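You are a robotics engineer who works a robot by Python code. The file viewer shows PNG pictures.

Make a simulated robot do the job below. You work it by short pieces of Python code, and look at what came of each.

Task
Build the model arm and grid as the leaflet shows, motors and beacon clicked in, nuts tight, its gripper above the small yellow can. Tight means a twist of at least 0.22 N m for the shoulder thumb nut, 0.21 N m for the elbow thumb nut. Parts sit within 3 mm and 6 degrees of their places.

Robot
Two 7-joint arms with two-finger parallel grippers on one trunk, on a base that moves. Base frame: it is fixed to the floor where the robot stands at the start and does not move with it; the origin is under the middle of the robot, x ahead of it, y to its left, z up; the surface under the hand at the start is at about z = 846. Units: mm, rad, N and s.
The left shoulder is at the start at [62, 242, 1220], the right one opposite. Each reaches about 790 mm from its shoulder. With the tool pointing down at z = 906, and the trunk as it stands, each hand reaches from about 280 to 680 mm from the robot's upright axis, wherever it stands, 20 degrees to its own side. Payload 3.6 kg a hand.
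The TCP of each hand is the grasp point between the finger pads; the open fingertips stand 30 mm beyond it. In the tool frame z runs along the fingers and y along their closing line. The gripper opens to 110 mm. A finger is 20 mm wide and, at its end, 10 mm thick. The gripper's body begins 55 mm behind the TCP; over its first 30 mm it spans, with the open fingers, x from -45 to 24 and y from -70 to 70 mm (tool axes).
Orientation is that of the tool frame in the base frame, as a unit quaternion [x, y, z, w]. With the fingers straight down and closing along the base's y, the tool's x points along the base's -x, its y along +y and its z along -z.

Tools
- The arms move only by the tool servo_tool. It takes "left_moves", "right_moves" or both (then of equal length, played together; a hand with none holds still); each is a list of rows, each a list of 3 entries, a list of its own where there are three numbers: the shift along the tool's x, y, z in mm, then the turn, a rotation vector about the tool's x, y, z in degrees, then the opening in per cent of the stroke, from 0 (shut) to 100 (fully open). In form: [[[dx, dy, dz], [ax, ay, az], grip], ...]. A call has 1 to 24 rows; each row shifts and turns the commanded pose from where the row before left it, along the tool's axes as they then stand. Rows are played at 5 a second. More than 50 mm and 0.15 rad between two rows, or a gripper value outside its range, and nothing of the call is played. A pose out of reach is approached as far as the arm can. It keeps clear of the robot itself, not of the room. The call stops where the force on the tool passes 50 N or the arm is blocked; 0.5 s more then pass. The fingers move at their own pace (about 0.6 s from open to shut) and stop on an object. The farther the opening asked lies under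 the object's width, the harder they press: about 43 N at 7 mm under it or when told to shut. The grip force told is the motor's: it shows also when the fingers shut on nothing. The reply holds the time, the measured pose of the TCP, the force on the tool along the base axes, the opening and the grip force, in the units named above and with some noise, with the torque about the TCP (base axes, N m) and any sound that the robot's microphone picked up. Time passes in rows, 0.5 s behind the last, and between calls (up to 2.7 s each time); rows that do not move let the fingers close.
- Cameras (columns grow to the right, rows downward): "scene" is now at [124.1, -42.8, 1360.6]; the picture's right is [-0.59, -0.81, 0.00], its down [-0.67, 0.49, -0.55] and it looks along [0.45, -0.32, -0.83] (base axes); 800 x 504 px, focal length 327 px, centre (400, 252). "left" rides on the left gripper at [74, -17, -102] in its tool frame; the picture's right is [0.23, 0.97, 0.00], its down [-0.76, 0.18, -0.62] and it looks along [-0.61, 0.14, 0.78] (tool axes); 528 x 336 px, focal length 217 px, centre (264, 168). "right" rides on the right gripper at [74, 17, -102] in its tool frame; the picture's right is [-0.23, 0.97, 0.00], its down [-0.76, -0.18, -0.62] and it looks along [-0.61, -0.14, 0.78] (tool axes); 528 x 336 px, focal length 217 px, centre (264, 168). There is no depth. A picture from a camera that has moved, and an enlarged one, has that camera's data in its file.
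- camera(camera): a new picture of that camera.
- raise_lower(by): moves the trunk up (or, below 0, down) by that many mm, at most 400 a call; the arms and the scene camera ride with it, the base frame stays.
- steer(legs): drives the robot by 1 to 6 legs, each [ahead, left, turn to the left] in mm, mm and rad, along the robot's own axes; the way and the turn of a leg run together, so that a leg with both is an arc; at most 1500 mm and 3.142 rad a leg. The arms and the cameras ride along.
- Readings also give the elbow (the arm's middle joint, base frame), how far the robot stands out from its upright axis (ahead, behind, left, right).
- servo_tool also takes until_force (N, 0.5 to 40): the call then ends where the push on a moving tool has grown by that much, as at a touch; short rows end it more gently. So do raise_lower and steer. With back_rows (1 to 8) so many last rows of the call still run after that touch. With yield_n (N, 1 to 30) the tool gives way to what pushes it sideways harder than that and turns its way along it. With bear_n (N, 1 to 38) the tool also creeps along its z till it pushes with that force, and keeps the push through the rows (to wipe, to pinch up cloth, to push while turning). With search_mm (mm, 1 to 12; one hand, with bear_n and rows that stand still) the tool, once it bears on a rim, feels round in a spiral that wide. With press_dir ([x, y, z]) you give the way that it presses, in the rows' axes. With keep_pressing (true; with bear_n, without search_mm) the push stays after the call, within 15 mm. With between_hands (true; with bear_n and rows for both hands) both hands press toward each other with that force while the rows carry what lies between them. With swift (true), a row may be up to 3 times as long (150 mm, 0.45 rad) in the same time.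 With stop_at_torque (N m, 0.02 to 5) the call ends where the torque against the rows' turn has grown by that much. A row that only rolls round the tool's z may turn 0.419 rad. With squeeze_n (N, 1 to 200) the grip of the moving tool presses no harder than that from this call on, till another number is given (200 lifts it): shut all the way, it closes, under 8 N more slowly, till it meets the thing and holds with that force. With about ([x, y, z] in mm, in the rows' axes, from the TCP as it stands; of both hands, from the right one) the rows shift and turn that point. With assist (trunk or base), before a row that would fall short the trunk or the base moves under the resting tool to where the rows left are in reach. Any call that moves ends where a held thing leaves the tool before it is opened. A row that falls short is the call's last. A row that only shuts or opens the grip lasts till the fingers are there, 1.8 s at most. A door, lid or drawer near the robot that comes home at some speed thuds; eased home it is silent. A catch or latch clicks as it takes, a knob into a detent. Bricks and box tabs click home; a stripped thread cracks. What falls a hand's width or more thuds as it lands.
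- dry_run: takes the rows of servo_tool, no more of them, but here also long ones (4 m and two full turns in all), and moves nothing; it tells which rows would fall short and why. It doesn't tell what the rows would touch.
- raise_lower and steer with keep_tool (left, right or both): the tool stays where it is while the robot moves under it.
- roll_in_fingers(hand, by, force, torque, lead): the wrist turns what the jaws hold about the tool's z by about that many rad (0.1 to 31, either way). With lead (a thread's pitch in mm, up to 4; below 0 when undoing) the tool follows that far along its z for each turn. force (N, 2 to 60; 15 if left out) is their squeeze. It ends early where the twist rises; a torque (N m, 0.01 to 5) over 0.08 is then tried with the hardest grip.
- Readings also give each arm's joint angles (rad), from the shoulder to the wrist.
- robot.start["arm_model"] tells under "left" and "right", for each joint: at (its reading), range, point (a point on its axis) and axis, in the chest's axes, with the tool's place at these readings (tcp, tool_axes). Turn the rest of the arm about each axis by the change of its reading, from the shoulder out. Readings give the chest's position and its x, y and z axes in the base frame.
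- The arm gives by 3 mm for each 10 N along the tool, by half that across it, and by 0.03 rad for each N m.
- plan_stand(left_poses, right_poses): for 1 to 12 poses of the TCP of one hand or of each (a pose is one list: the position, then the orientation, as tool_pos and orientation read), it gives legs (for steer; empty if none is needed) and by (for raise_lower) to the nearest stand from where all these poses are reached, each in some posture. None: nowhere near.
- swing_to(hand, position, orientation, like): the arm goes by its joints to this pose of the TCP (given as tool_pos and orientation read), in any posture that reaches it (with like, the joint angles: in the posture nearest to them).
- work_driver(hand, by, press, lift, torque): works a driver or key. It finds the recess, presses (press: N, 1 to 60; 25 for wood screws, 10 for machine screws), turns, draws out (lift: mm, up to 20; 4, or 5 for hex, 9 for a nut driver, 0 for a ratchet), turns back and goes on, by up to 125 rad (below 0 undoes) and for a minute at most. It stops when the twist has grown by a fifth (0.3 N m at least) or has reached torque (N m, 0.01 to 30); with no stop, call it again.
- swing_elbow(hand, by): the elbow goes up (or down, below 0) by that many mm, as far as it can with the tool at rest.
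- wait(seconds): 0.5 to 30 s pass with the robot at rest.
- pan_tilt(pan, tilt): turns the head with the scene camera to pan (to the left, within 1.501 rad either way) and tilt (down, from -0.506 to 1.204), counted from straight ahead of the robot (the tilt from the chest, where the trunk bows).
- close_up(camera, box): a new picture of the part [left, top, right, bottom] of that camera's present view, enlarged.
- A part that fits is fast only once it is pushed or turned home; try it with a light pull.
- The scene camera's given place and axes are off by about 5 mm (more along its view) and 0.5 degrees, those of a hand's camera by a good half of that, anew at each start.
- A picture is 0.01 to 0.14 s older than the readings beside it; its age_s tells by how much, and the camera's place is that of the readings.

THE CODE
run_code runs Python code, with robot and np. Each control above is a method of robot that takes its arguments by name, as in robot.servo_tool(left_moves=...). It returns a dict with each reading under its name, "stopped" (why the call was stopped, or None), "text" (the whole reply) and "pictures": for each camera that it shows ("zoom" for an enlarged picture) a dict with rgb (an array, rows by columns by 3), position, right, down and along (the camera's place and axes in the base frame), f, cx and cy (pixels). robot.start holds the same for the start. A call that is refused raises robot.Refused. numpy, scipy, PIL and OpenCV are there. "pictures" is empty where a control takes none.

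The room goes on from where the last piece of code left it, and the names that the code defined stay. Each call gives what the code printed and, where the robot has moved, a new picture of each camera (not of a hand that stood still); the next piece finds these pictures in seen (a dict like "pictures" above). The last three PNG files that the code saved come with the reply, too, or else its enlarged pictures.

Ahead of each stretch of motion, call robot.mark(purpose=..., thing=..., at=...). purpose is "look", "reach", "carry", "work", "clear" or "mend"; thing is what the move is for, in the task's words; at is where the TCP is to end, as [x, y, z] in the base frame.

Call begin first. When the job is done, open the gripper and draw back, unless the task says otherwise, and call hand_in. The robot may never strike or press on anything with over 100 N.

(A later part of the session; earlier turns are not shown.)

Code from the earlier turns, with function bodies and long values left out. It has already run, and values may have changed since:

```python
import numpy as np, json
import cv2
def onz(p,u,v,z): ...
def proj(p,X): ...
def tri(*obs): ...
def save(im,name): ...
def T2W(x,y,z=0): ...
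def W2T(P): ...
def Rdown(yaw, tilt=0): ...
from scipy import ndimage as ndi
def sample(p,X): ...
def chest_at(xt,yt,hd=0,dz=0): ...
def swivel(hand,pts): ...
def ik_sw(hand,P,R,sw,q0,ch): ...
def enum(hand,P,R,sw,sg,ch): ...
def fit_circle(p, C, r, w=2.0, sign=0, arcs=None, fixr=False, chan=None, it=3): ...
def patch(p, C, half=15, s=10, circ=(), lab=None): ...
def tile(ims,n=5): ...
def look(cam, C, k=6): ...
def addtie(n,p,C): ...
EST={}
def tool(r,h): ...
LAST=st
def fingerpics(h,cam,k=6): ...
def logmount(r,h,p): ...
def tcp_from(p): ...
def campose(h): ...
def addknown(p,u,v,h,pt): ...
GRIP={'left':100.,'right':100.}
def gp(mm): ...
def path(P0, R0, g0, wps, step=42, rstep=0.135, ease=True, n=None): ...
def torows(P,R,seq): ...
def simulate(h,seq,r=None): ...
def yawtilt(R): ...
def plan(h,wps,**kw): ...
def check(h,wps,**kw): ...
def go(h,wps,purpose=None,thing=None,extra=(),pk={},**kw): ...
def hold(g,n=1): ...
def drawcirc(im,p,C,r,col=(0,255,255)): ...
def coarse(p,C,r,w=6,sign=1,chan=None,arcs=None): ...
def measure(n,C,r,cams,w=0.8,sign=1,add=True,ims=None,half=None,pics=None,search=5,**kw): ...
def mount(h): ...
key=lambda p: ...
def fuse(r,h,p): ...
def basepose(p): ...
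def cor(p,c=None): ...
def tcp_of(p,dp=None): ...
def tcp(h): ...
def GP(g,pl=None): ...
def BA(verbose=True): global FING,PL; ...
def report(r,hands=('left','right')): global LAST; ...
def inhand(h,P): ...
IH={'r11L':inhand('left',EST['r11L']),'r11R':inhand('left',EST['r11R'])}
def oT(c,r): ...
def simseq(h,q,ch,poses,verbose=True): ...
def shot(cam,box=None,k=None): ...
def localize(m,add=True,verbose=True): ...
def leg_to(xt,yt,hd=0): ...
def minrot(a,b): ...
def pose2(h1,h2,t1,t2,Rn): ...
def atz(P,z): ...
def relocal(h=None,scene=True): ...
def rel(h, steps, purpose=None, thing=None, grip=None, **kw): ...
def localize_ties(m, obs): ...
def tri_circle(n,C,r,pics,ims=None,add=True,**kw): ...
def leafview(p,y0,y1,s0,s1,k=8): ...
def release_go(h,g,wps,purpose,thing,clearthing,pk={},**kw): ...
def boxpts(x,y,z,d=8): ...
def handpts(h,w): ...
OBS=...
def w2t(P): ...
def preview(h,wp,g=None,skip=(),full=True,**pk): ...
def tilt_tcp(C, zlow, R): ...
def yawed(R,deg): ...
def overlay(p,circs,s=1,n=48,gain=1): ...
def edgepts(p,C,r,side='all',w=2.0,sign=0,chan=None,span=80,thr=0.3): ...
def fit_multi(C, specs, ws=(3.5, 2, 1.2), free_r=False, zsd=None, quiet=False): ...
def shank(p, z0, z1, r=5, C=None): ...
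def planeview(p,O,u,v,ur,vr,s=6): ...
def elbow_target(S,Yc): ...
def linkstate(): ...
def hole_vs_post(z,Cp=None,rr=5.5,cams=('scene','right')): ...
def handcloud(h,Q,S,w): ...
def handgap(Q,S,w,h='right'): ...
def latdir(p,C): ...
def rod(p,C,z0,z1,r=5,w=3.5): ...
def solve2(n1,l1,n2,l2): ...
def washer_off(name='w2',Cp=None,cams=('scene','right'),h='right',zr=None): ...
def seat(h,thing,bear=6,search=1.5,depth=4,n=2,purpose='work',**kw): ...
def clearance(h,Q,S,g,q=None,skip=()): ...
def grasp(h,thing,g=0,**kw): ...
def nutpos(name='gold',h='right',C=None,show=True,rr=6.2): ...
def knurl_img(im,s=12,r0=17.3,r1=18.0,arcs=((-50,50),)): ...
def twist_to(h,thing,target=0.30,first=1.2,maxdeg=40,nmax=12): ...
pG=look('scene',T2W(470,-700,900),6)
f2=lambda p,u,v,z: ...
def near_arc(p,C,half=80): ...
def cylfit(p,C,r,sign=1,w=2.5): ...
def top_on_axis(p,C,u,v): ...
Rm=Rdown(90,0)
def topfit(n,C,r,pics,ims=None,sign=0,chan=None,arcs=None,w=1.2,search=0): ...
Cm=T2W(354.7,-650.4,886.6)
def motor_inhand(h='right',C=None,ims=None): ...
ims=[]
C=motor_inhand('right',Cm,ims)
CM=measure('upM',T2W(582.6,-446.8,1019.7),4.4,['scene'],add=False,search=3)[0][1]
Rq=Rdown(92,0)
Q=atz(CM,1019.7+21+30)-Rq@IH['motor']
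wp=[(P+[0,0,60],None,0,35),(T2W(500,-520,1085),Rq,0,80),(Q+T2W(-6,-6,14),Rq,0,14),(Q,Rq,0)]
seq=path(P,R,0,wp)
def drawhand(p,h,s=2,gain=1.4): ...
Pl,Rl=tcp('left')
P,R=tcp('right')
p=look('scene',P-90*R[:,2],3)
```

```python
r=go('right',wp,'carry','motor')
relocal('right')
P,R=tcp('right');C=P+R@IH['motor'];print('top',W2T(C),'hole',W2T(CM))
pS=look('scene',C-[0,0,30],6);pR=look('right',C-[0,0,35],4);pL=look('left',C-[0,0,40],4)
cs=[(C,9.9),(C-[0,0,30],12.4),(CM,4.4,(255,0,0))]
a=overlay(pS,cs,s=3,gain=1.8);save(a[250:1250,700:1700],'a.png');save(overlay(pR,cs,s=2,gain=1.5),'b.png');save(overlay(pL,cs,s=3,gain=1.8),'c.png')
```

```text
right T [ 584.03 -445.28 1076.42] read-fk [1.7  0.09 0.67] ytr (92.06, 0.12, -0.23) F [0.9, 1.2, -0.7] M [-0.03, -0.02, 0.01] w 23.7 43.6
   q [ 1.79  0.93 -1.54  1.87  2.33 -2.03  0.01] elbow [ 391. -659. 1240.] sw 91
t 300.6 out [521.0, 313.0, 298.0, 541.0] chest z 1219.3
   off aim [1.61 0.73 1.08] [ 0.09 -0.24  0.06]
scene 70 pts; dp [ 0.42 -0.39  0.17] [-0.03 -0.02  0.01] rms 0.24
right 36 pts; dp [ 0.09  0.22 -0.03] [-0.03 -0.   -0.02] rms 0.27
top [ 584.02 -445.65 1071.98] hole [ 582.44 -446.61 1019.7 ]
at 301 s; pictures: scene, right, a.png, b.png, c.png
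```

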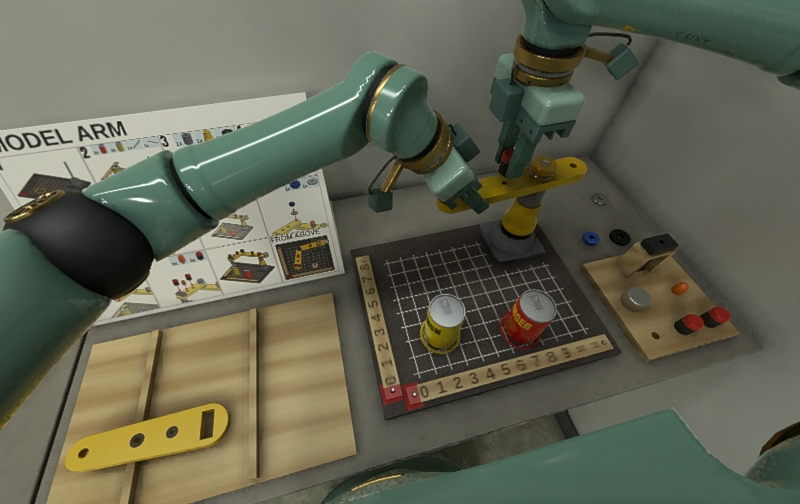

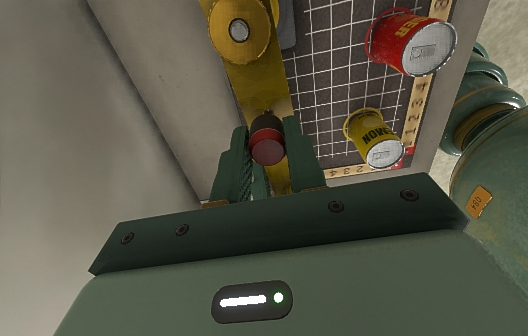

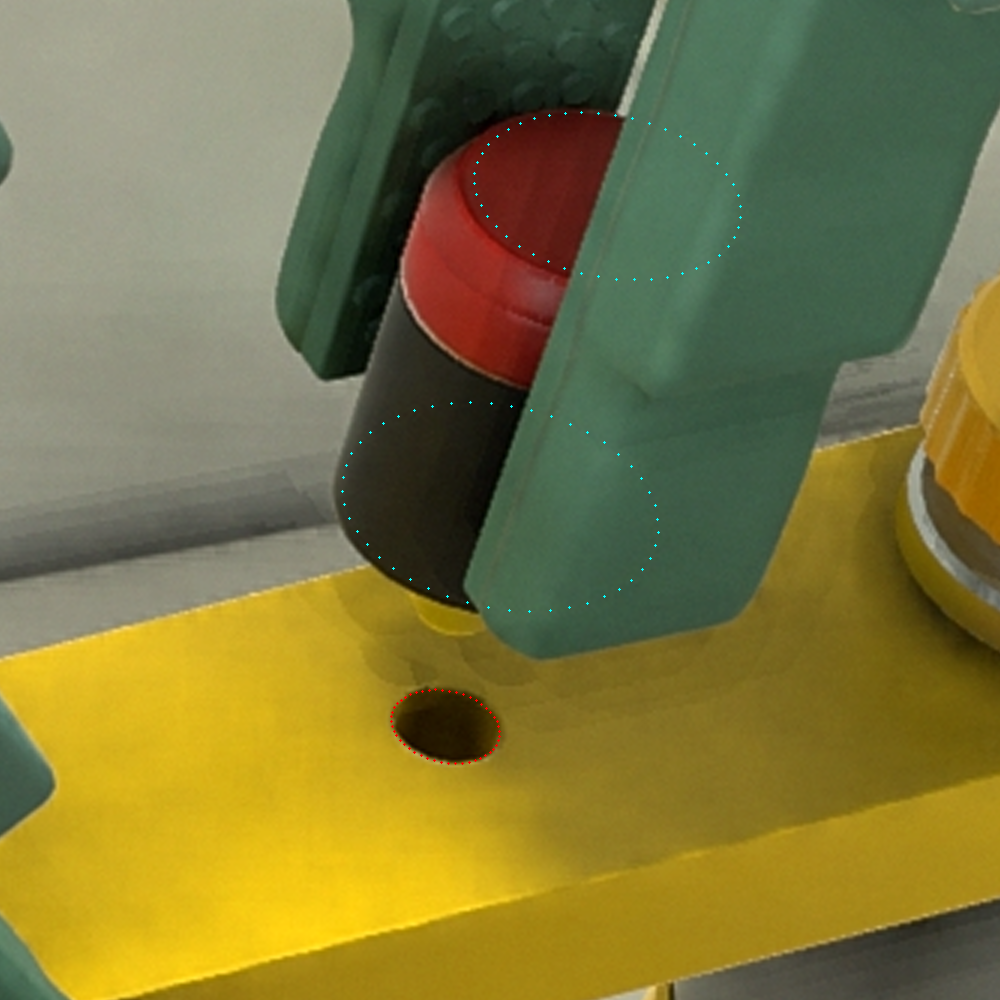

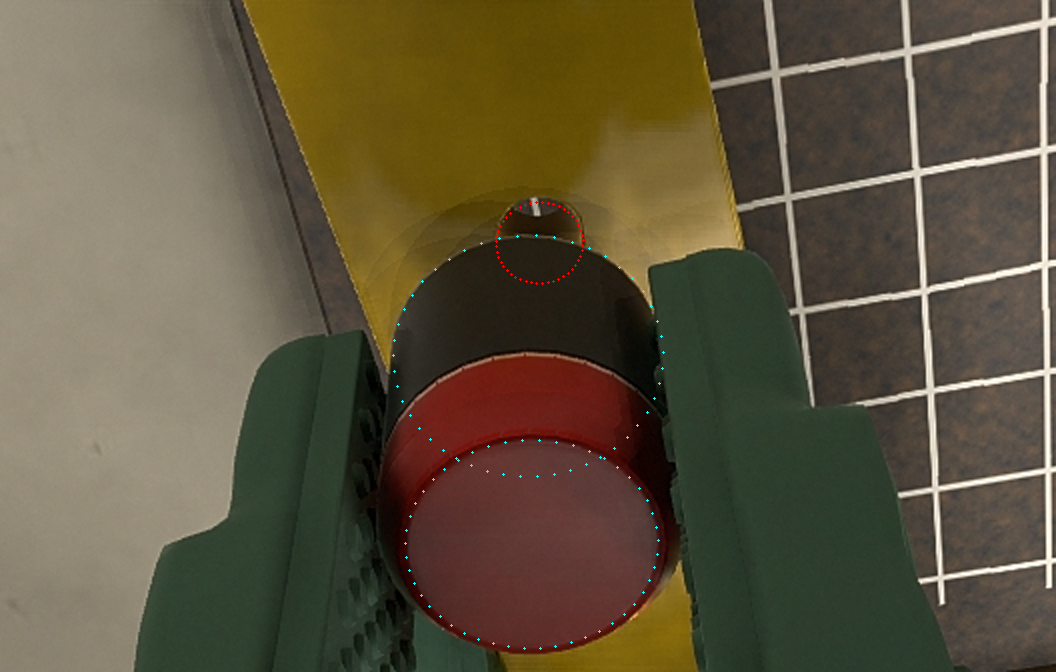

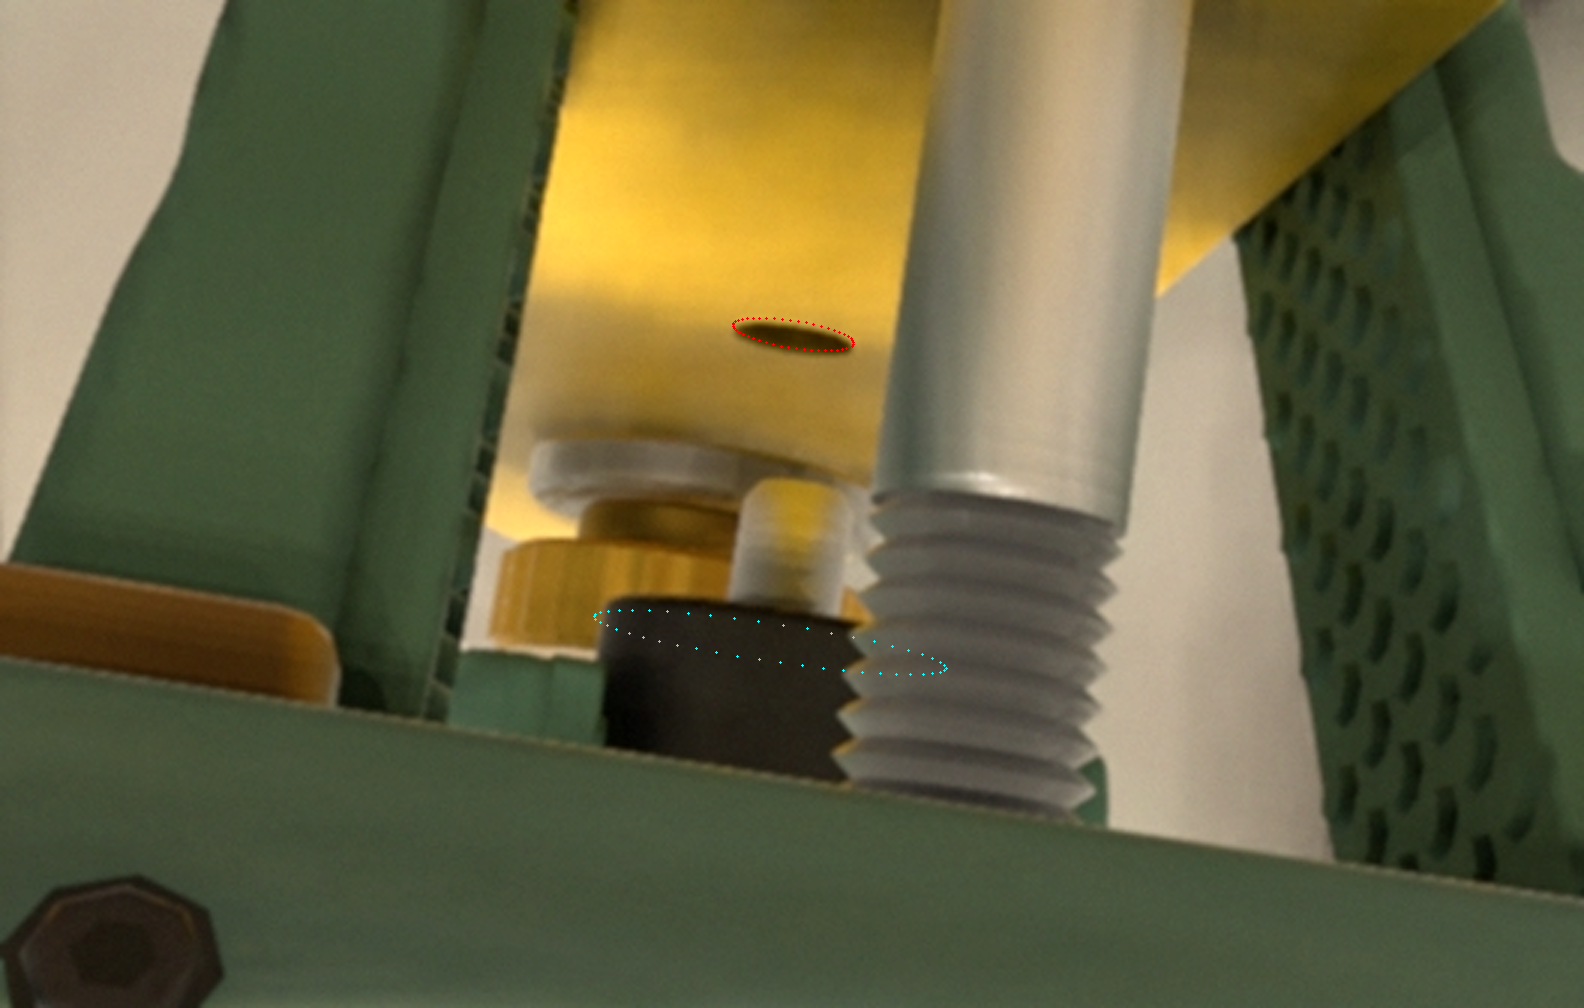

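```python
def edge_lat(p,C,z0,z1,s0,s1):
    n=latdir(p,C);s=np.arange(s0,s1,0.05);Z=np.linspace(z0,z1,25)
    X=atz(C,0)+s[None,:,None]*n+Z[:,None,None]*np.array([0,0,1.])
    g=np.linalg.norm(ndi.gaussian_filter1d(sample(p,X).astype(float).mean(0),3,axis=0,order=1,mode='nearest'),axis=1)
    return s[g.argmax()]
pL=look('left',C-[0,0,40],6);pR=look('right',C-[0,0,45],6)
hL=fit_circle(pL,CM+[0,0,0.2],4.4,1.0,sign=1,fixr=True)[0];nL=latdir(pL,CM)
l,d=rod(pL,CM,1034,1039,4);print('left: peg',l,d,'hole',(hL-CM)@nL,W2T(nL));lL=l-(hL-CM)@nL
hS=fit_circle(pS,CM,4.4,0.8,sign=1)[0];nS=latdir(pS,CM)
e=edge_lat(pS,CM,1046,1060,11,18);print('scene: edge',e,'hole',(hS-CM)@nS,W2T(nS));lS=e-12.5-(hS-CM)@nS
print('offset',W2T(solve2(nL,lL,nS,lS)))
hR=fit_circle(pR,CM,4.4,0.8,sign=1,arcs=near_arc(pR,CM,70),fixr=True)[0];print('hole by hand cam',W2T(hR),'tri',W2T(tri((pR,*proj(pR,hR)),(pS,*proj(pS,hS)))[0]))
bR=fit_circle(pR,C-[0,0,30],12.5,1.0,sign=1,arcs=near_arc(pR,C,70));print('base by hand cam',W2T(bR[0]),bR[1:])
bS=fit_circle(pS,C-[0,0,30.3],12.5,1.5,sign=1,arcs=[(55,150)],fixr=True);print('base by scene',W2T(bS[0]),bS[1:],'tri',W2T(tri((pR,*proj(pR,bR[0])),(pS,*proj(pS,bS[0])))[0]))
```

```text
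left: peg 2.27499999999998 8.05 hole 0.06192556584972689 [0.98 0.19 0.  ]
scene: edge 14.900000000000055 hole -0.05468656039092396 [0.6 0.8 0. ]
offset [1.94 1.61 0.  ]
hole by hand cam [ 582.38 -447.08 1019.7 ] tri [ 582.51 -446.92 1019.59]
base by hand cam [ 584.15 -445.43 1041.98] (np.float64(12.47921419519809), 0.033682243489721486)
base by scene [ 583.75 -445.   1041.68] (12.5, 0.04734160868687276) tri [ 584.13 -445.19 1041.4 ]
at 301 s; pictures: 1984_zoom.png, 1986_zoom.png
```

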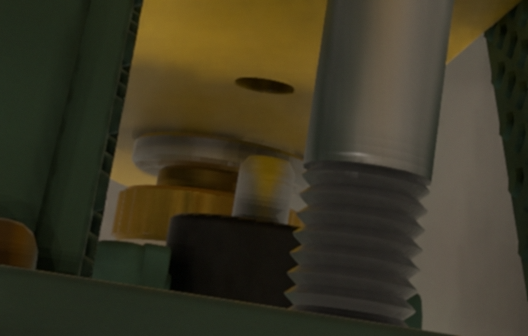

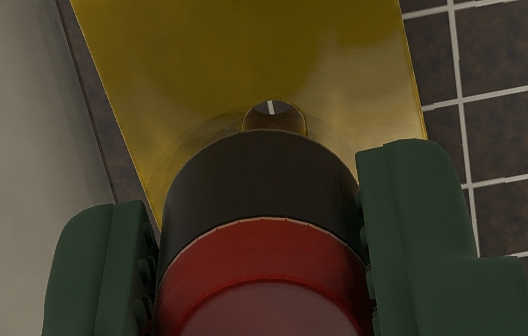

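```python
IH['motorbase']=inhand('right',T2W(584.13,-445.19,1041.4));print(IH['motorbase'])
r=rel('right',[(-1.2,-1.1,-4),(-0.6,-0.55,-4),(0,0,-1.8)],'carry','motor')
def peg_off(Ch,hole=(None,None),rb=12.5,rp=4,name='motorbase',side=1):
    P,R=tcp('right');B=P+R@IH[name]
    pL=look('left',atz(Ch,Ch[2]+8),6);pS=look('scene',B,6)
    nL=latdir(pL,Ch);nS=latdir(pS,Ch)
    l,d=rod(pL,Ch,B[2]-7,B[2]-2,rp);hL=fit_circle(pL,Ch+[0,0,0.2],4.4,1.0,sign=1,fixr=True)[0]
    e=edge_lat(pS,Ch,B[2]+4,B[2]+18,rb-3,rb+3)
    lL=l-(hL-Ch)@nL;lS=e-rb
    o=solve2(nL,lL,nS,lS);print('left',round(l,2),round(d,2),round((hL-Ch)@nL,2),'scene',round(e,2),'offset',W2T(o),'by pose',W2T(B-Ch))
    a=overlay(pS,[(Ch,4.4,(255,0,0)),(B,rb)],s=2,gain=1.8)
    save(tile([a[200:872,450:1150],overlay(pL,[(Ch,4.4,(255,0,0))],s=2,gain=1.8)]),'a.png');return o
relocal();o=peg_off(CM)
```

```text
[ 0.21  0.01 35.22]
right T [ 580.79 -448.09 1065.41] read-fk [ 1.99 -0.08  0.14] ytr (92.08, 0.11, -0.2) F [-0.1, 0.4, -0.9] M [0.01, -0.02, 0.0] w 23.7 42.9
   q [ 1.76  0.95 -1.54  1.89  2.3  -2.01  0.  ] elbow [ 388. -662. 1234.] sw 91
t 301.4 out [517.0, 313.0, 298.0, 544.0] chest z 1219.3
   moved [ -3.19  -3.02 -11.21]
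scene 69 pts; dp [ 0.41 -0.28  0.05] [-0.02 -0.02  0.  ] rms 0.23
left -1.23 7.95 0.08 scene 10.85 offset [-1.08 -1.25  0.  ] by pose [-1.53 -1.62 10.49]
at 301 s; pictures: scene, right
```

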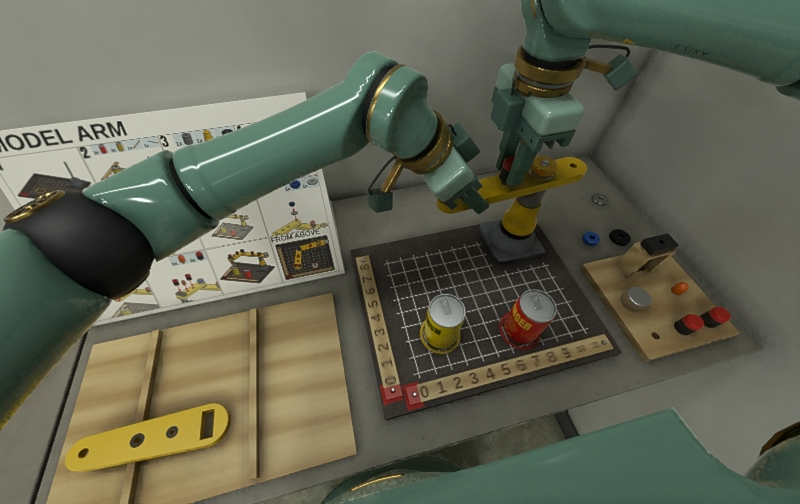

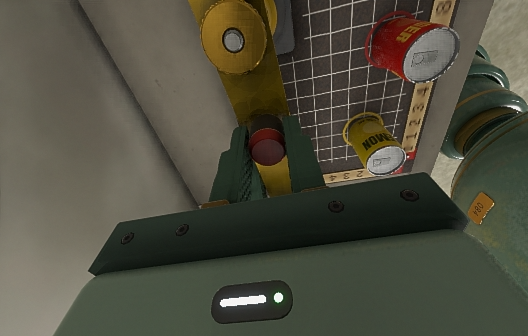

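```python
r=rel('right',[(1.1,1.25,0),(0,0,-1),(0,0,-2),(0,0,-3),(0,0,-3),(0,0,-2.5)],'carry','motor',until_force=6)
o=peg_off(CM);print(r['left_force'])
pL=look('left',CM+[0,0,8],6);save(overlay(pL,[(CM,4.4,(255,0,0))],s=2,gain=1.8),'a.png')
```

```text
STOPPED: stopped in row 6 (right hand): the force on the tool changed by as much as was asked; the commanded pose now lies on the row's line, as far along as the tool got
   heard : snap
   stopped in row 6 (right hand) : the force on the tool changed by as much as was asked; the commanded pose now lies on the row's line, as far along as the tool got
right T [ 582.1  -447.19 1055.25] read-fk [ 0.79 -0.1   0.44] ytr (92.16, 0.05, -0.21) F [3.4, 0.8, -1.8] M [0.06, 0.18, -0.01] w 23.7 42.7
   q [ 1.74  0.94 -1.54  1.89  2.27 -1.99 -0.01] elbow [ 388. -662. 1231.] sw 91
t 303.4 out [519.0, 313.0, 298.0, 544.0] chest z 1219.2
   moved [  1.31   0.9  -10.16]
left 3.42 7.55 -0.39 scene 12.5 offset [ 4.55 -3.46  0.  ] by pose [-0.22 -0.76  0.33]
[-1.8, -1.8, 0.0]
at 303 s; pictures: scene, right, a.png
```

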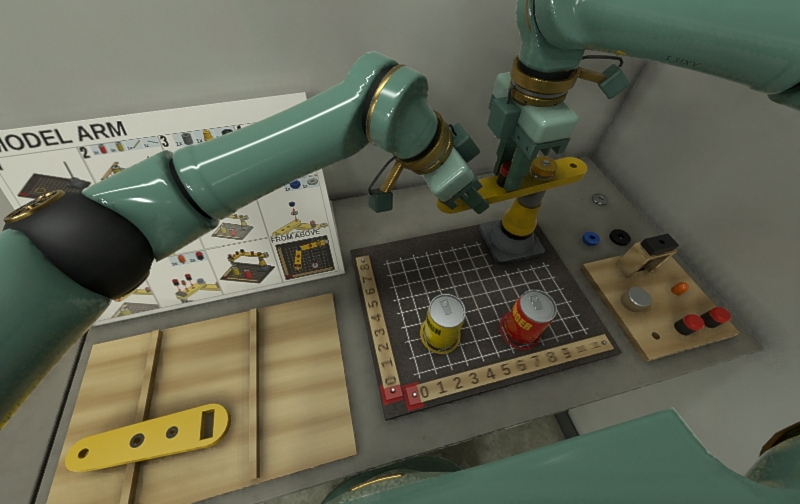

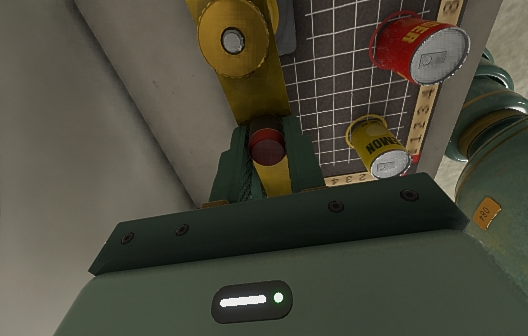

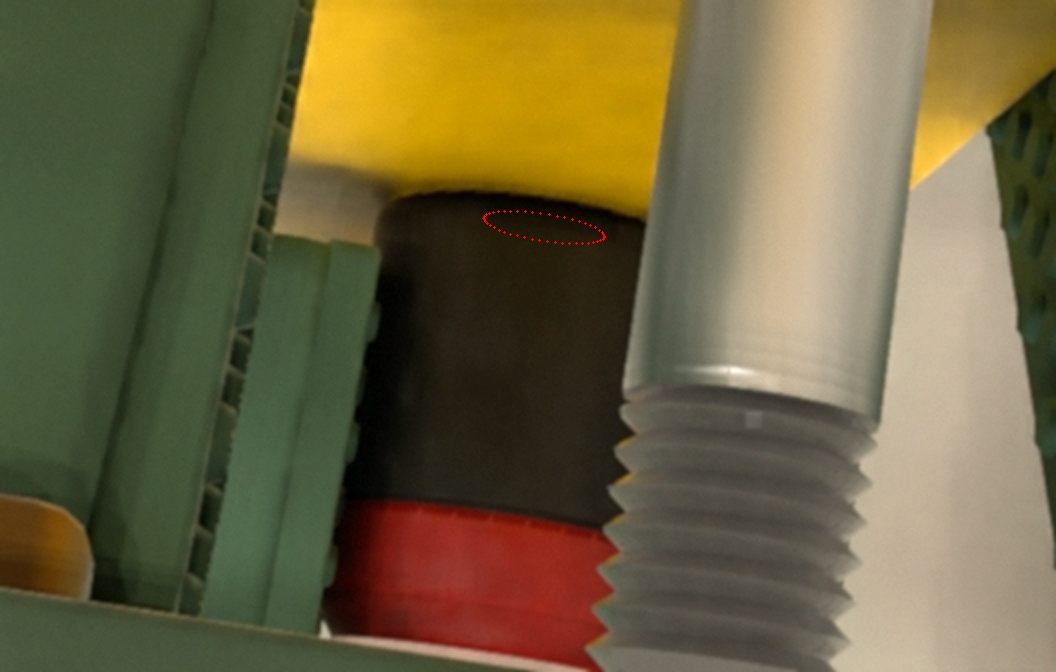

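```python
def pull(h,thing,mm=1.2):
    P,R=tcp(h);d=R.T@np.array([0,0,mm/2]);robot.mark(purpose='work',thing=thing,at=[float(v) for v in P+[0,0,mm]])
    r=robot.servo_tool(**{h+'_moves':[[[float(v) for v in d],[0,0,0],GRIP[h]] for _ in range(2)]+hold(GRIP[h],3)});report(r,(h,));print('   moved',W2T(tcp(h)[0]-P));return r
r=pull('right','motor',1.2);print(r['left_force'])
pL=look('left',CM+[0,0,8],6);save(overlay(pL,[(CM,4.4,(255,0,0))],s=2,gain=1.8),'a.png')
```

```text
right_mean force : [4.79, -0.01, -5.48]
right T [ 582.11 -446.87 1055.47] read-fk [ 0.78 -0.74 -0.  ] ytr (92.16, 0.05, -0.2) F [5.1, 0.4, -5.8] M [0.05, -0.09, 0.02] w 23.7 43.2
   q [ 1.74  0.94 -1.54  1.89  2.27 -1.99 -0.01] elbow [ 387. -660. 1229.] sw 91
t 304.4 out [519.0, 313.0, 298.0, 544.0] chest z 1219.8
   moved [0.01 0.32 0.22]
[-1.3, 1.2, 0.3]
at 304 s; pictures: scene, a.png
```

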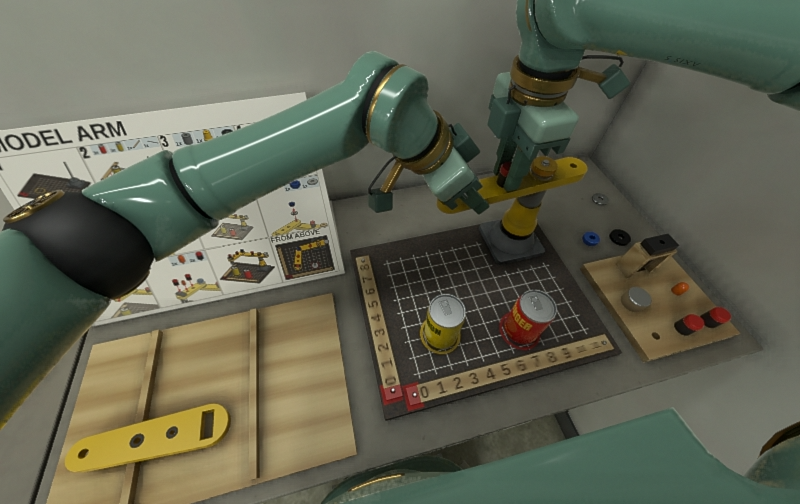

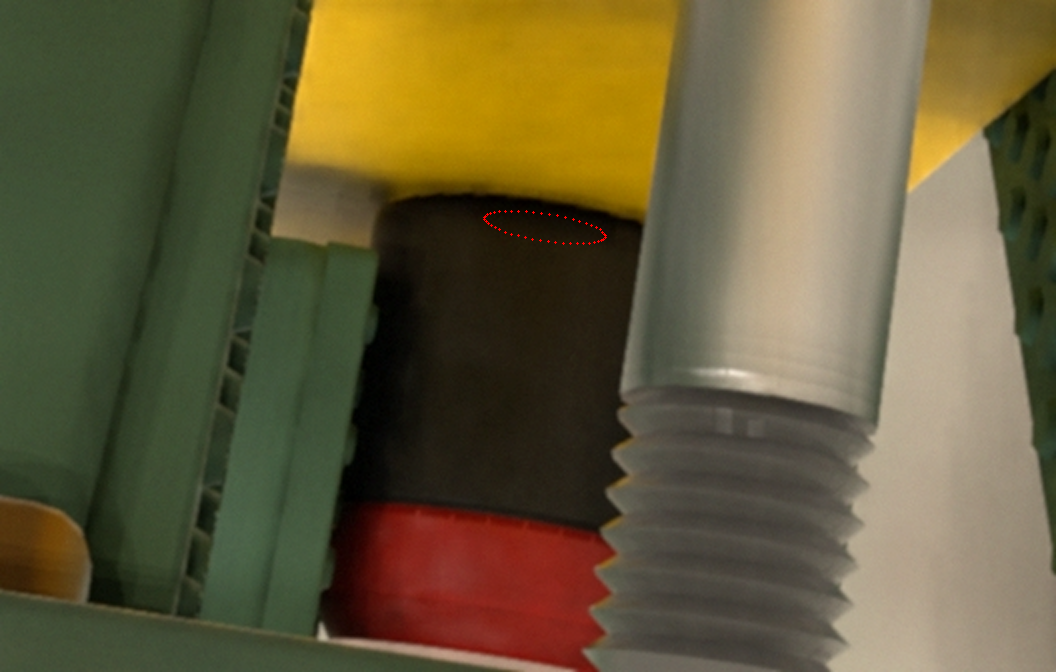

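```python
OBS['motorU']=(582.5,-446.8,12.5,1050,1020)
Cc=EST['cw'];Rc=Rdown(88,0);P,R=tcp('right')
wp=[(P+[0,0,44],None,gp(36),20),(T2W(470,-560,1060),Rc,gp(44),90),(atz(Cc,960),Rc,gp(48),30),(atz(Cc,915),Rc,gp(48))]
preview('right',wp+[(atz(Cc,891),Rc,gp(46),0)],g=gp(36),skip=('cw',))
seq=path(P,R,gp(36),wp);print([round(handgap(a,b,36)) for a,b,g in seq])
```

```text
[ 582. -447. 1076.] [ 1.79  0.94 -1.54  1.88  2.34 -2.03  0.01] 0.0 [ 390. -662. 1239.] 5 ('finger', 'motorU')
[ 565. -464. 1093.] [ 1.84  1.01 -1.55  1.94  2.4  -2.07  0.04] 0.0 [ 371. -676. 1247.] 14 ('finger', 'motorU')
[ 539. -490. 1084.] [ 1.83  1.14 -1.55  2.04  2.39 -2.07  0.02] 0.0 [ 340. -698. 1240.] 15 ('finger', 'goldnut')
[ 513. -517. 1075.] [ 1.81  1.26 -1.54  2.12  2.37 -2.06 -0.01] 0.0 [ 305. -716. 1233.] 27 ('finger', 'goldnut')
[ 489. -543. 1061.] [ 1.77  1.39 -1.54  2.19  2.32 -2.03 -0.07] 0.0 [ 268. -729. 1225.] 27 ('elbow', 'right wall')
[ 467. -569. 1044.] [ 1.73  1.51 -1.55  2.23  2.26 -1.97 -0.17] 0.0 [ 232. -737. 1220.] 19 ('elbow', 'right wall')
[ 449. -594. 1021.] [ 1.68  1.61 -1.58  2.24  2.16 -1.89 -0.3 ] 0.0 [ 199. -740. 1217.] 16 ('elbow', 'right wall')
[ 434. -618.  996.] [ 1.64  1.69 -1.64  2.23  2.05 -1.77 -0.45] 0.0 [ 173. -740. 1216.] 16 ('elbow', 'right wall')
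[ 420. -641.  969.] [ 1.61  1.76 -1.71  2.2   1.95 -1.65 -0.58] 0.0 [ 154. -739. 1216.] 17 ('elbow', 'right wall')
[ 414. -651.  933.] [ 1.57  1.75 -1.81  2.16  1.83 -1.51 -0.67] 0.0 [ 154. -739. 1214.] 14 ('finger', 'stand')
[ 414. -651.  904.] [ 1.54  1.71 -1.88  2.12  1.73 -1.39 -0.69] 0.0 [ 165. -740. 1211.] 14 ('finger', 'stand')
[ 414. -651.  891.] [ 1.53  1.69 -1.91  2.1   1.69 -1.34 -0.7 ] 0.0 [ 171. -740. 1210.] 10 ('body', 'stand')
12 every row is in reach
[30, 53, 68, 88, 112, 139, 160, 179, 201, 205, 205]
at 304 s; pictures: scene
```

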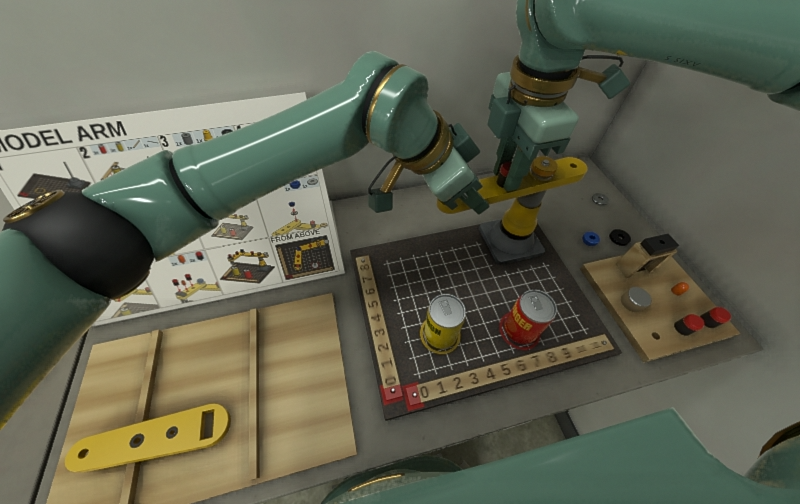

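```python
wp[0]=(P+[0,0,52],None,gp(37),16);wp[1]=(T2W(470,-560,1068),Rc,gp(44),90)
seq=path(P,R,gp(37),wp,step=36);print([W2T(s[0]).round() for s in seq[:4]])
r=release_go('right',gp(37),wp,'reach','counterweight','motor',pk=dict(step=36))
relocal('right');ims=[]
Ccw=topfit('cw',Cc,16.8,[look('right',Cc,5),look('scene',Cc)],ims,sign=-1,w=1.5);save(tile(ims),'t.png');print('in hand',inhand('right',Ccw))
```

```text
[array([ 582., -447., 1074.]), array([ 576., -453., 1104.]), array([ 553., -476., 1097.]), array([ 529., -500., 1089.])]
right T [ 411.76 -650.58  917.78] read-fk [0.11 0.45 0.11] ytr (87.98, -0.01, 0.22) F [0.2, 0.1, -0.5] M [-0.02, 0.01, 0.01] w 47.7 0.1
   q [ 1.56  1.75 -1.84  2.15  1.78 -1.46 -0.68] elbow [ 157. -736. 1212.] sw 76
t 308.3 out [511.0, 313.0, 298.0, 618.0] chest z 1217.0
   off aim [-2.64  0.02  2.78] [ 0.03  0.22 -0.02]
scene 70 pts; dp [ 0.25 -0.47  0.23] [-0.03 -0.02  0.01] rms 0.24
right grid points 0
cw [(array([ 413.93, -649.65]), np.float64(16.32), 0.05), (array([ 414.63, -650.54]), np.float64(17.23), 0.16)] tri [ 414.13 -649.92  879.64] [0.29 0.29]
in hand [-0.75 -2.5  38.14]
at 308 s; pictures: scene, right, t.png
```

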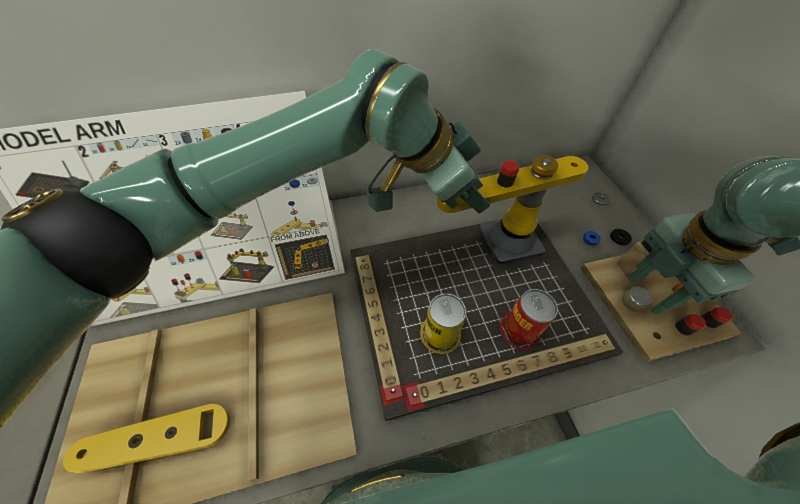

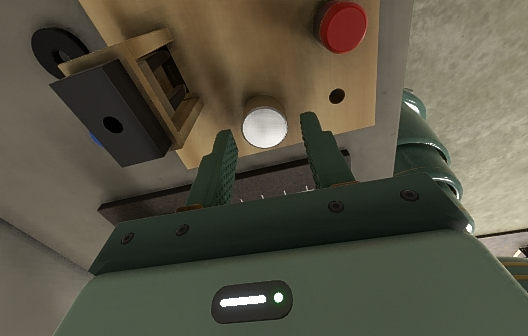

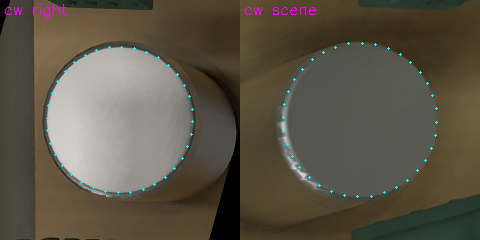

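```python
pH=look('right',T2W(472,-697,915),2.2);PICS_H=[pG,pH]
save(overlay(pH,[],s=3,gain=2.0),'a.png')
Hm=T2W(354.5,-650.5,856.7);Hm,_=tri_circle('trayhole',Hm,5,[look('scene',Hm),look('right',Hm)],add=False,search=3)
```

```text
trayhole [ 353.81 -650.29  855.32] r [5.75 6.32] res [0.06 0.06]
at 308 s; pictures: a.png
```

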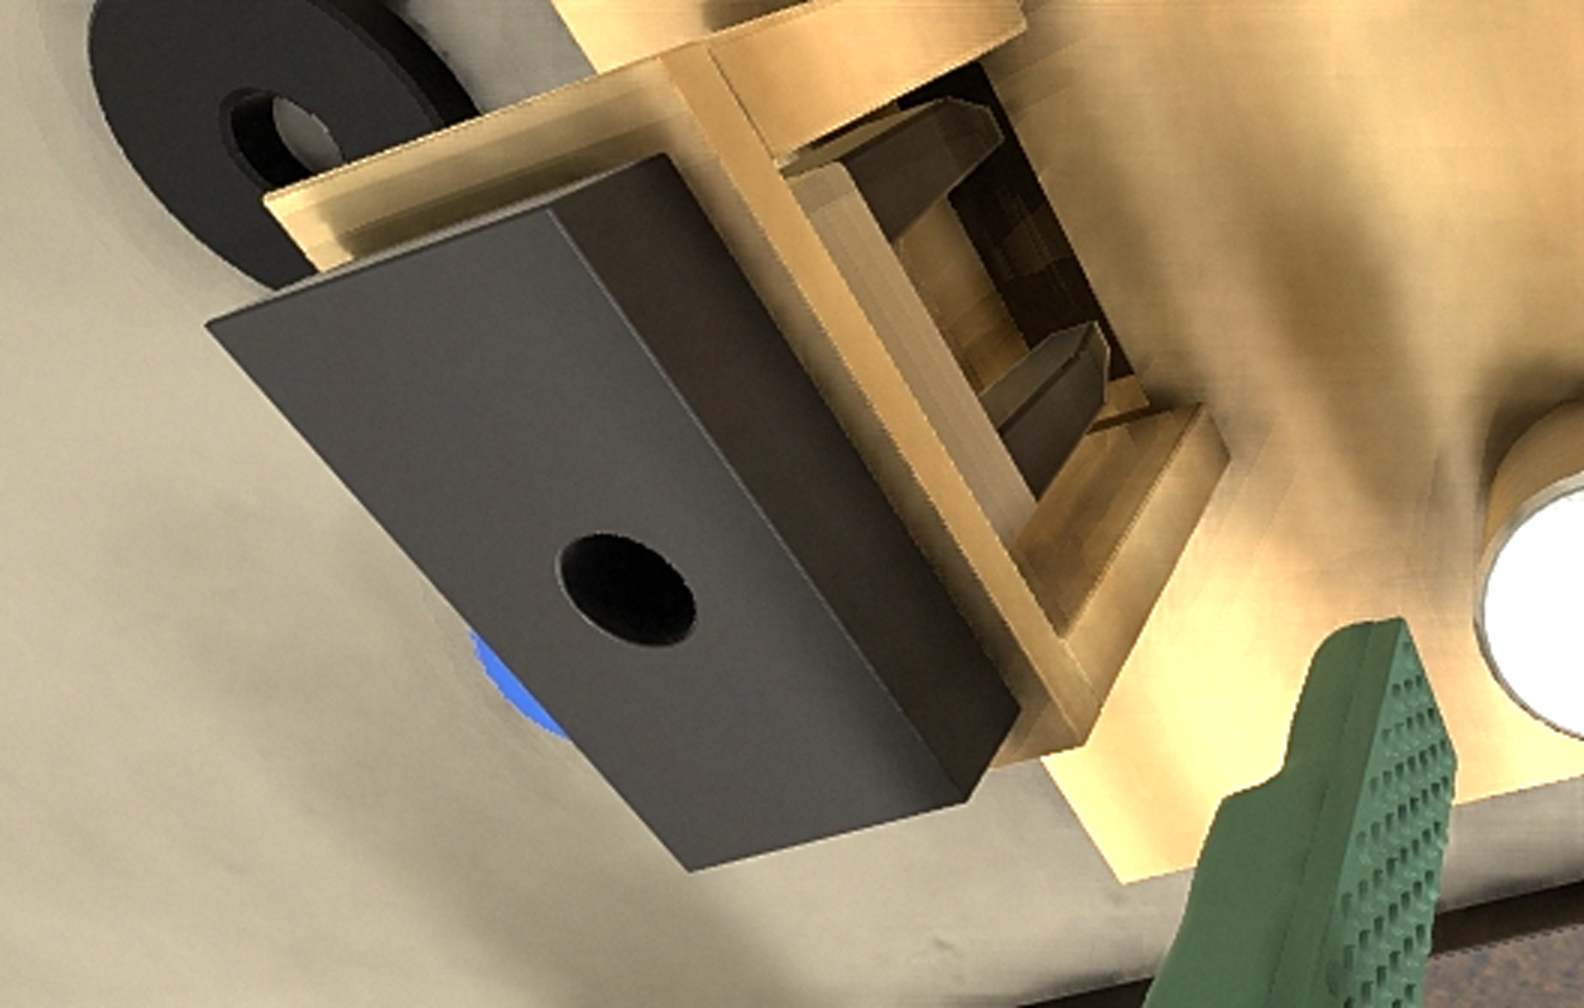

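```python
pairs={'far-right':((1005,234),(206,325)),'near-right':((1139,377),(549,208)),'near-left':((850,444),(967,802)),'far-left':((725,297),(691,872)),'hole':((930,336),(626,590)),'near-left-bottom':((790,502),(1021,710)),'near-right-bottom':((1087,421),(667,153))}
HEAD={}
for k,(a,b) in pairs.items():
    X,res_=tri((pG,a[0]/2,a[1]/2),(pH,b[0]/3,b[1]/3));HEAD[k]=X;print(k,W2T(X),np.round(res_,2))
for k,(u,v) in {'tipR':(975,103),'tipL':(1098,325),'blockR':(842,163),'blockL':(1038,503)}.items():
    print(k,[ (z,W2T(onz(pH,u/3,v/3,z))[:2].round(1)) for z in (850,860,880,890,900)])
Cc=T2W(414.1,-650.1,879.3)
r=go('right',[(atz(Cc,902),Rc,gp(47),8),(atz(Cc,891),Rc,gp(45))],'reach','counterweight',pk=dict(n=4))
p=look('right',Cc,4);f=fit_circle(p,Cc,16.5,1.5,sign=-1);print(W2T(f[0]),f[1:],inhand('right',f[0]));save(patch(p,f[0],30,10,[(f[0],f[1])]),'t.png')
```

```text
far-right [ 487.31 -722.09  933.44] [0.24 0.24]
near-right [ 461.67 -722.16  933.59] [0.26 0.26]
near-left [ 461.41 -676.63  933.43] [0.34 0.34]
far-left [ 486.77 -676.52  933.65] [0.37 0.37]
hole [ 474.46 -699.52  933.53] [0.25 0.25]
near-left-bottom [ 461.25 -676.85  920.18] [0.27 0.27]
near-right-bottom [ 461.06 -722.47  922.57] [1.23 1.23]
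tipR [(850, array([ 470.2, -714.6])), (860, array([ 465.8, -715.3])), (880, array([ 457.1, -716.7])), (890, array([ 452.8, -717.4])), (900, array([ 448.5, -718.1]))]
tipL [(850, array([ 468.7, -689.6])), (860, array([ 464.5, -691.7])), (880, array([ 456. , -695.9])), (890, array([ 451.7, -698. ])), (900, array([ 447.4, -700.2]))]
blockR [(850, array([ 487.7, -713.2])), (860, array([ 482.4, -714. ])), (880, array([ 471.7, -715.5])), (890, array([ 466.4, -716.3])), (900, array([ 461. , -717.1]))]
blockL [(850, array([ 487.2, -671.2])), (860, array([ 481.9, -674.4])), (880, array([ 471.2, -680.7])), (890, array([ 465.9, -683.9])), (900, array([ 460.6, -687. ]))]
right T [ 416.33 -648.83  890.84] read-fk [-0.03  0.16 -0.78] ytr (87.76, 0.03, -0.11) F [-1.0, -0.2, -0.4] M [-0.01, 0.0, -0.02] w 44.5 0.1
   q [ 1.52  1.69 -1.89  2.11  1.7  -1.34 -0.69] elbow [ 170. -738. 1208.] sw 73
t 309.6 out [511.0, 313.0, 298.0, 618.0] chest z 1217.0
   off aim [ 2.23  1.27 -0.16] [ 0.01 -0.11 -0.24]
[ 414.83 -650.12  879.3 ] (np.float64(16.28188918904394), 0.045708631243781994) [ 1.35  1.47 11.54]
at 310 s; pictures: scene, right, t.png
```

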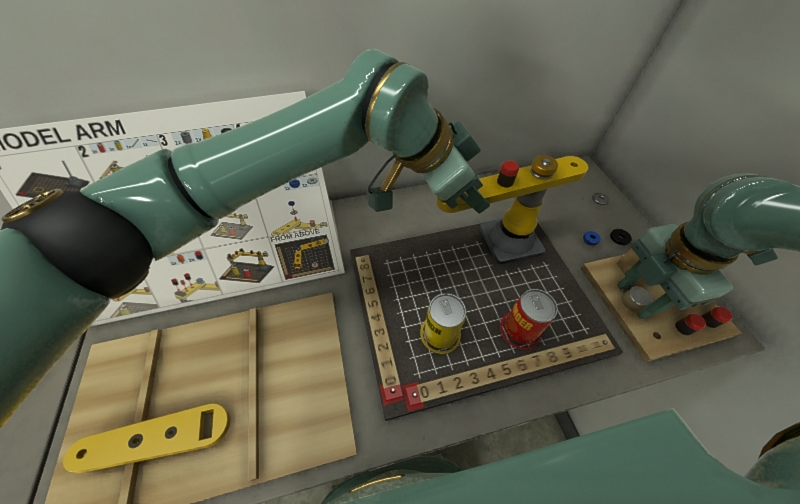

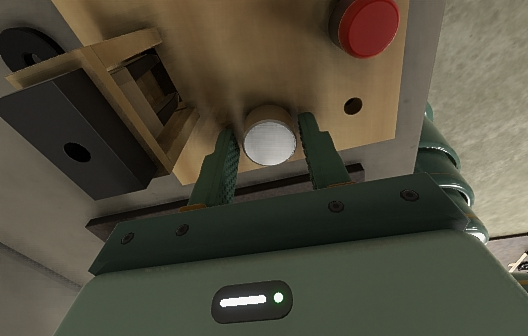

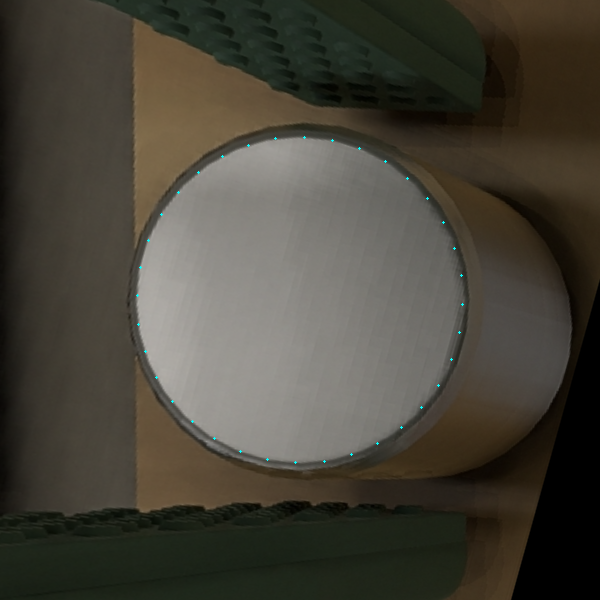

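```python
P,R=tcp('right');robot.mark(purpose='reach',thing='counterweight',at=[float(v) for v in P])
r=robot.servo_tool(right_moves=[[[0.8,1.1,0],[0,0,0],gp(41)]]+hold(0));GRIP['right']=0;report(r,('right',))
p=look('right',Cc,4);f=fit_circle(p,Cc,16.3,1.5,sign=-1);IH['cw']=inhand('right',f[0]);print(W2T(f[0]),f[1:],IH['cw'])
relocal();CC=measure('upC',T2W(593.7,-568,1019.8),5.6,['scene'],add=False,search=3)[0][1]
P,R=tcp('right');Rq=Rdown(92,0);Q=atz(CC,1019.7+24+22)-Rq@IH['cw']
wp=[(P+[0,0,75],None,0,35),(T2W(520,-595,1080),Rq,0,70),(Q+T2W(-8,-3,14),Rq,0,14),(Q,Rq,0)]
OBS.pop('cw');OBS['stand']=(474.4,-699.4,30,933.6)
preview('right',wp,g=gp(36))
```

```text
right T [ 415.17 -649.13  890.93] read-fk [ 0.91  1.58 -0.26] ytr (87.93, 0.06, -0.12) F [1.1, 0.7, 1.3] M [0.02, -0.06, -0.01] w 35.2 43.1
   q [ 1.51  1.7  -1.89  2.11  1.7  -1.34 -0.7 ] elbow [ 169. -739. 1210.] sw 73
t 310.3 out [511.0, 313.0, 298.0, 618.0] chest z 1217.0
[ 415.21 -649.94  879.3 ] (np.float64(16.254263701928025), 0.049193348571479945) [ 0.82 -0.05 11.63]
scene 70 pts; dp [ 0.36 -0.37  0.09] [-0.03 -0.02  0.01] rms 0.23
upC scene [ 593.33 -567.97 1019.8 ] r 5.59 e 0.05
[ 415. -649.  914.] [ 1.54  1.73 -1.84  2.14  1.77 -1.43 -0.68] 0.0 [ 161. -739. 1210.] 17 ('elbow', 'right wall')
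[ 418. -648.  955.] [ 1.59  1.76 -1.73  2.18  1.91 -1.6  -0.63] 0.0 [ 151. -738. 1213.] 18 ('elbow', 'right wall')
[ 437. -638.  990.] [ 1.63  1.71 -1.64  2.17  2.05 -1.75 -0.55] 0.0 [ 168. -739. 1214.] 17 ('elbow', 'right wall')
[ 464. -624. 1019.] [ 1.66  1.62 -1.56  2.13  2.16 -1.88 -0.46] 0.0 [ 198. -739. 1215.] 17 ('elbow', 'right wall')
[ 491. -610. 1047.] [ 1.7   1.51 -1.5   2.07  2.27 -2.   -0.37] 0.0 [ 230. -736. 1217.] 20 ('elbow', 'right wall')
[ 521. -596. 1072.] [ 1.74  1.4  -1.47  1.97  2.36 -2.1  -0.3 ] 0.0 [ 266. -728. 1222.] 28 ('elbow', 'right wall')
[ 556. -581. 1086.] [ 1.77  1.27 -1.47  1.85  2.39 -2.15 -0.27] 0.0 [ 304. -715. 1227.] 37 ('finger', 'link0')
[ 585. -570. 1088.] [ 1.77  1.17 -1.47  1.75  2.38 -2.16 -0.27] 0.0 [ 332. -702. 1229.] 38 ('finger', 'goldnut')
[ 593. -567. 1077.] [ 1.74  1.14 -1.47  1.72  2.34 -2.12 -0.3 ] 0.0 [ 339. -699. 1225.] 28 ('finger', 'link0')
9 every row is in reach
at 310 s; pictures: scene, right, 2106_zoom.png, 2107_zoom.png, 2109_zoom.png
```

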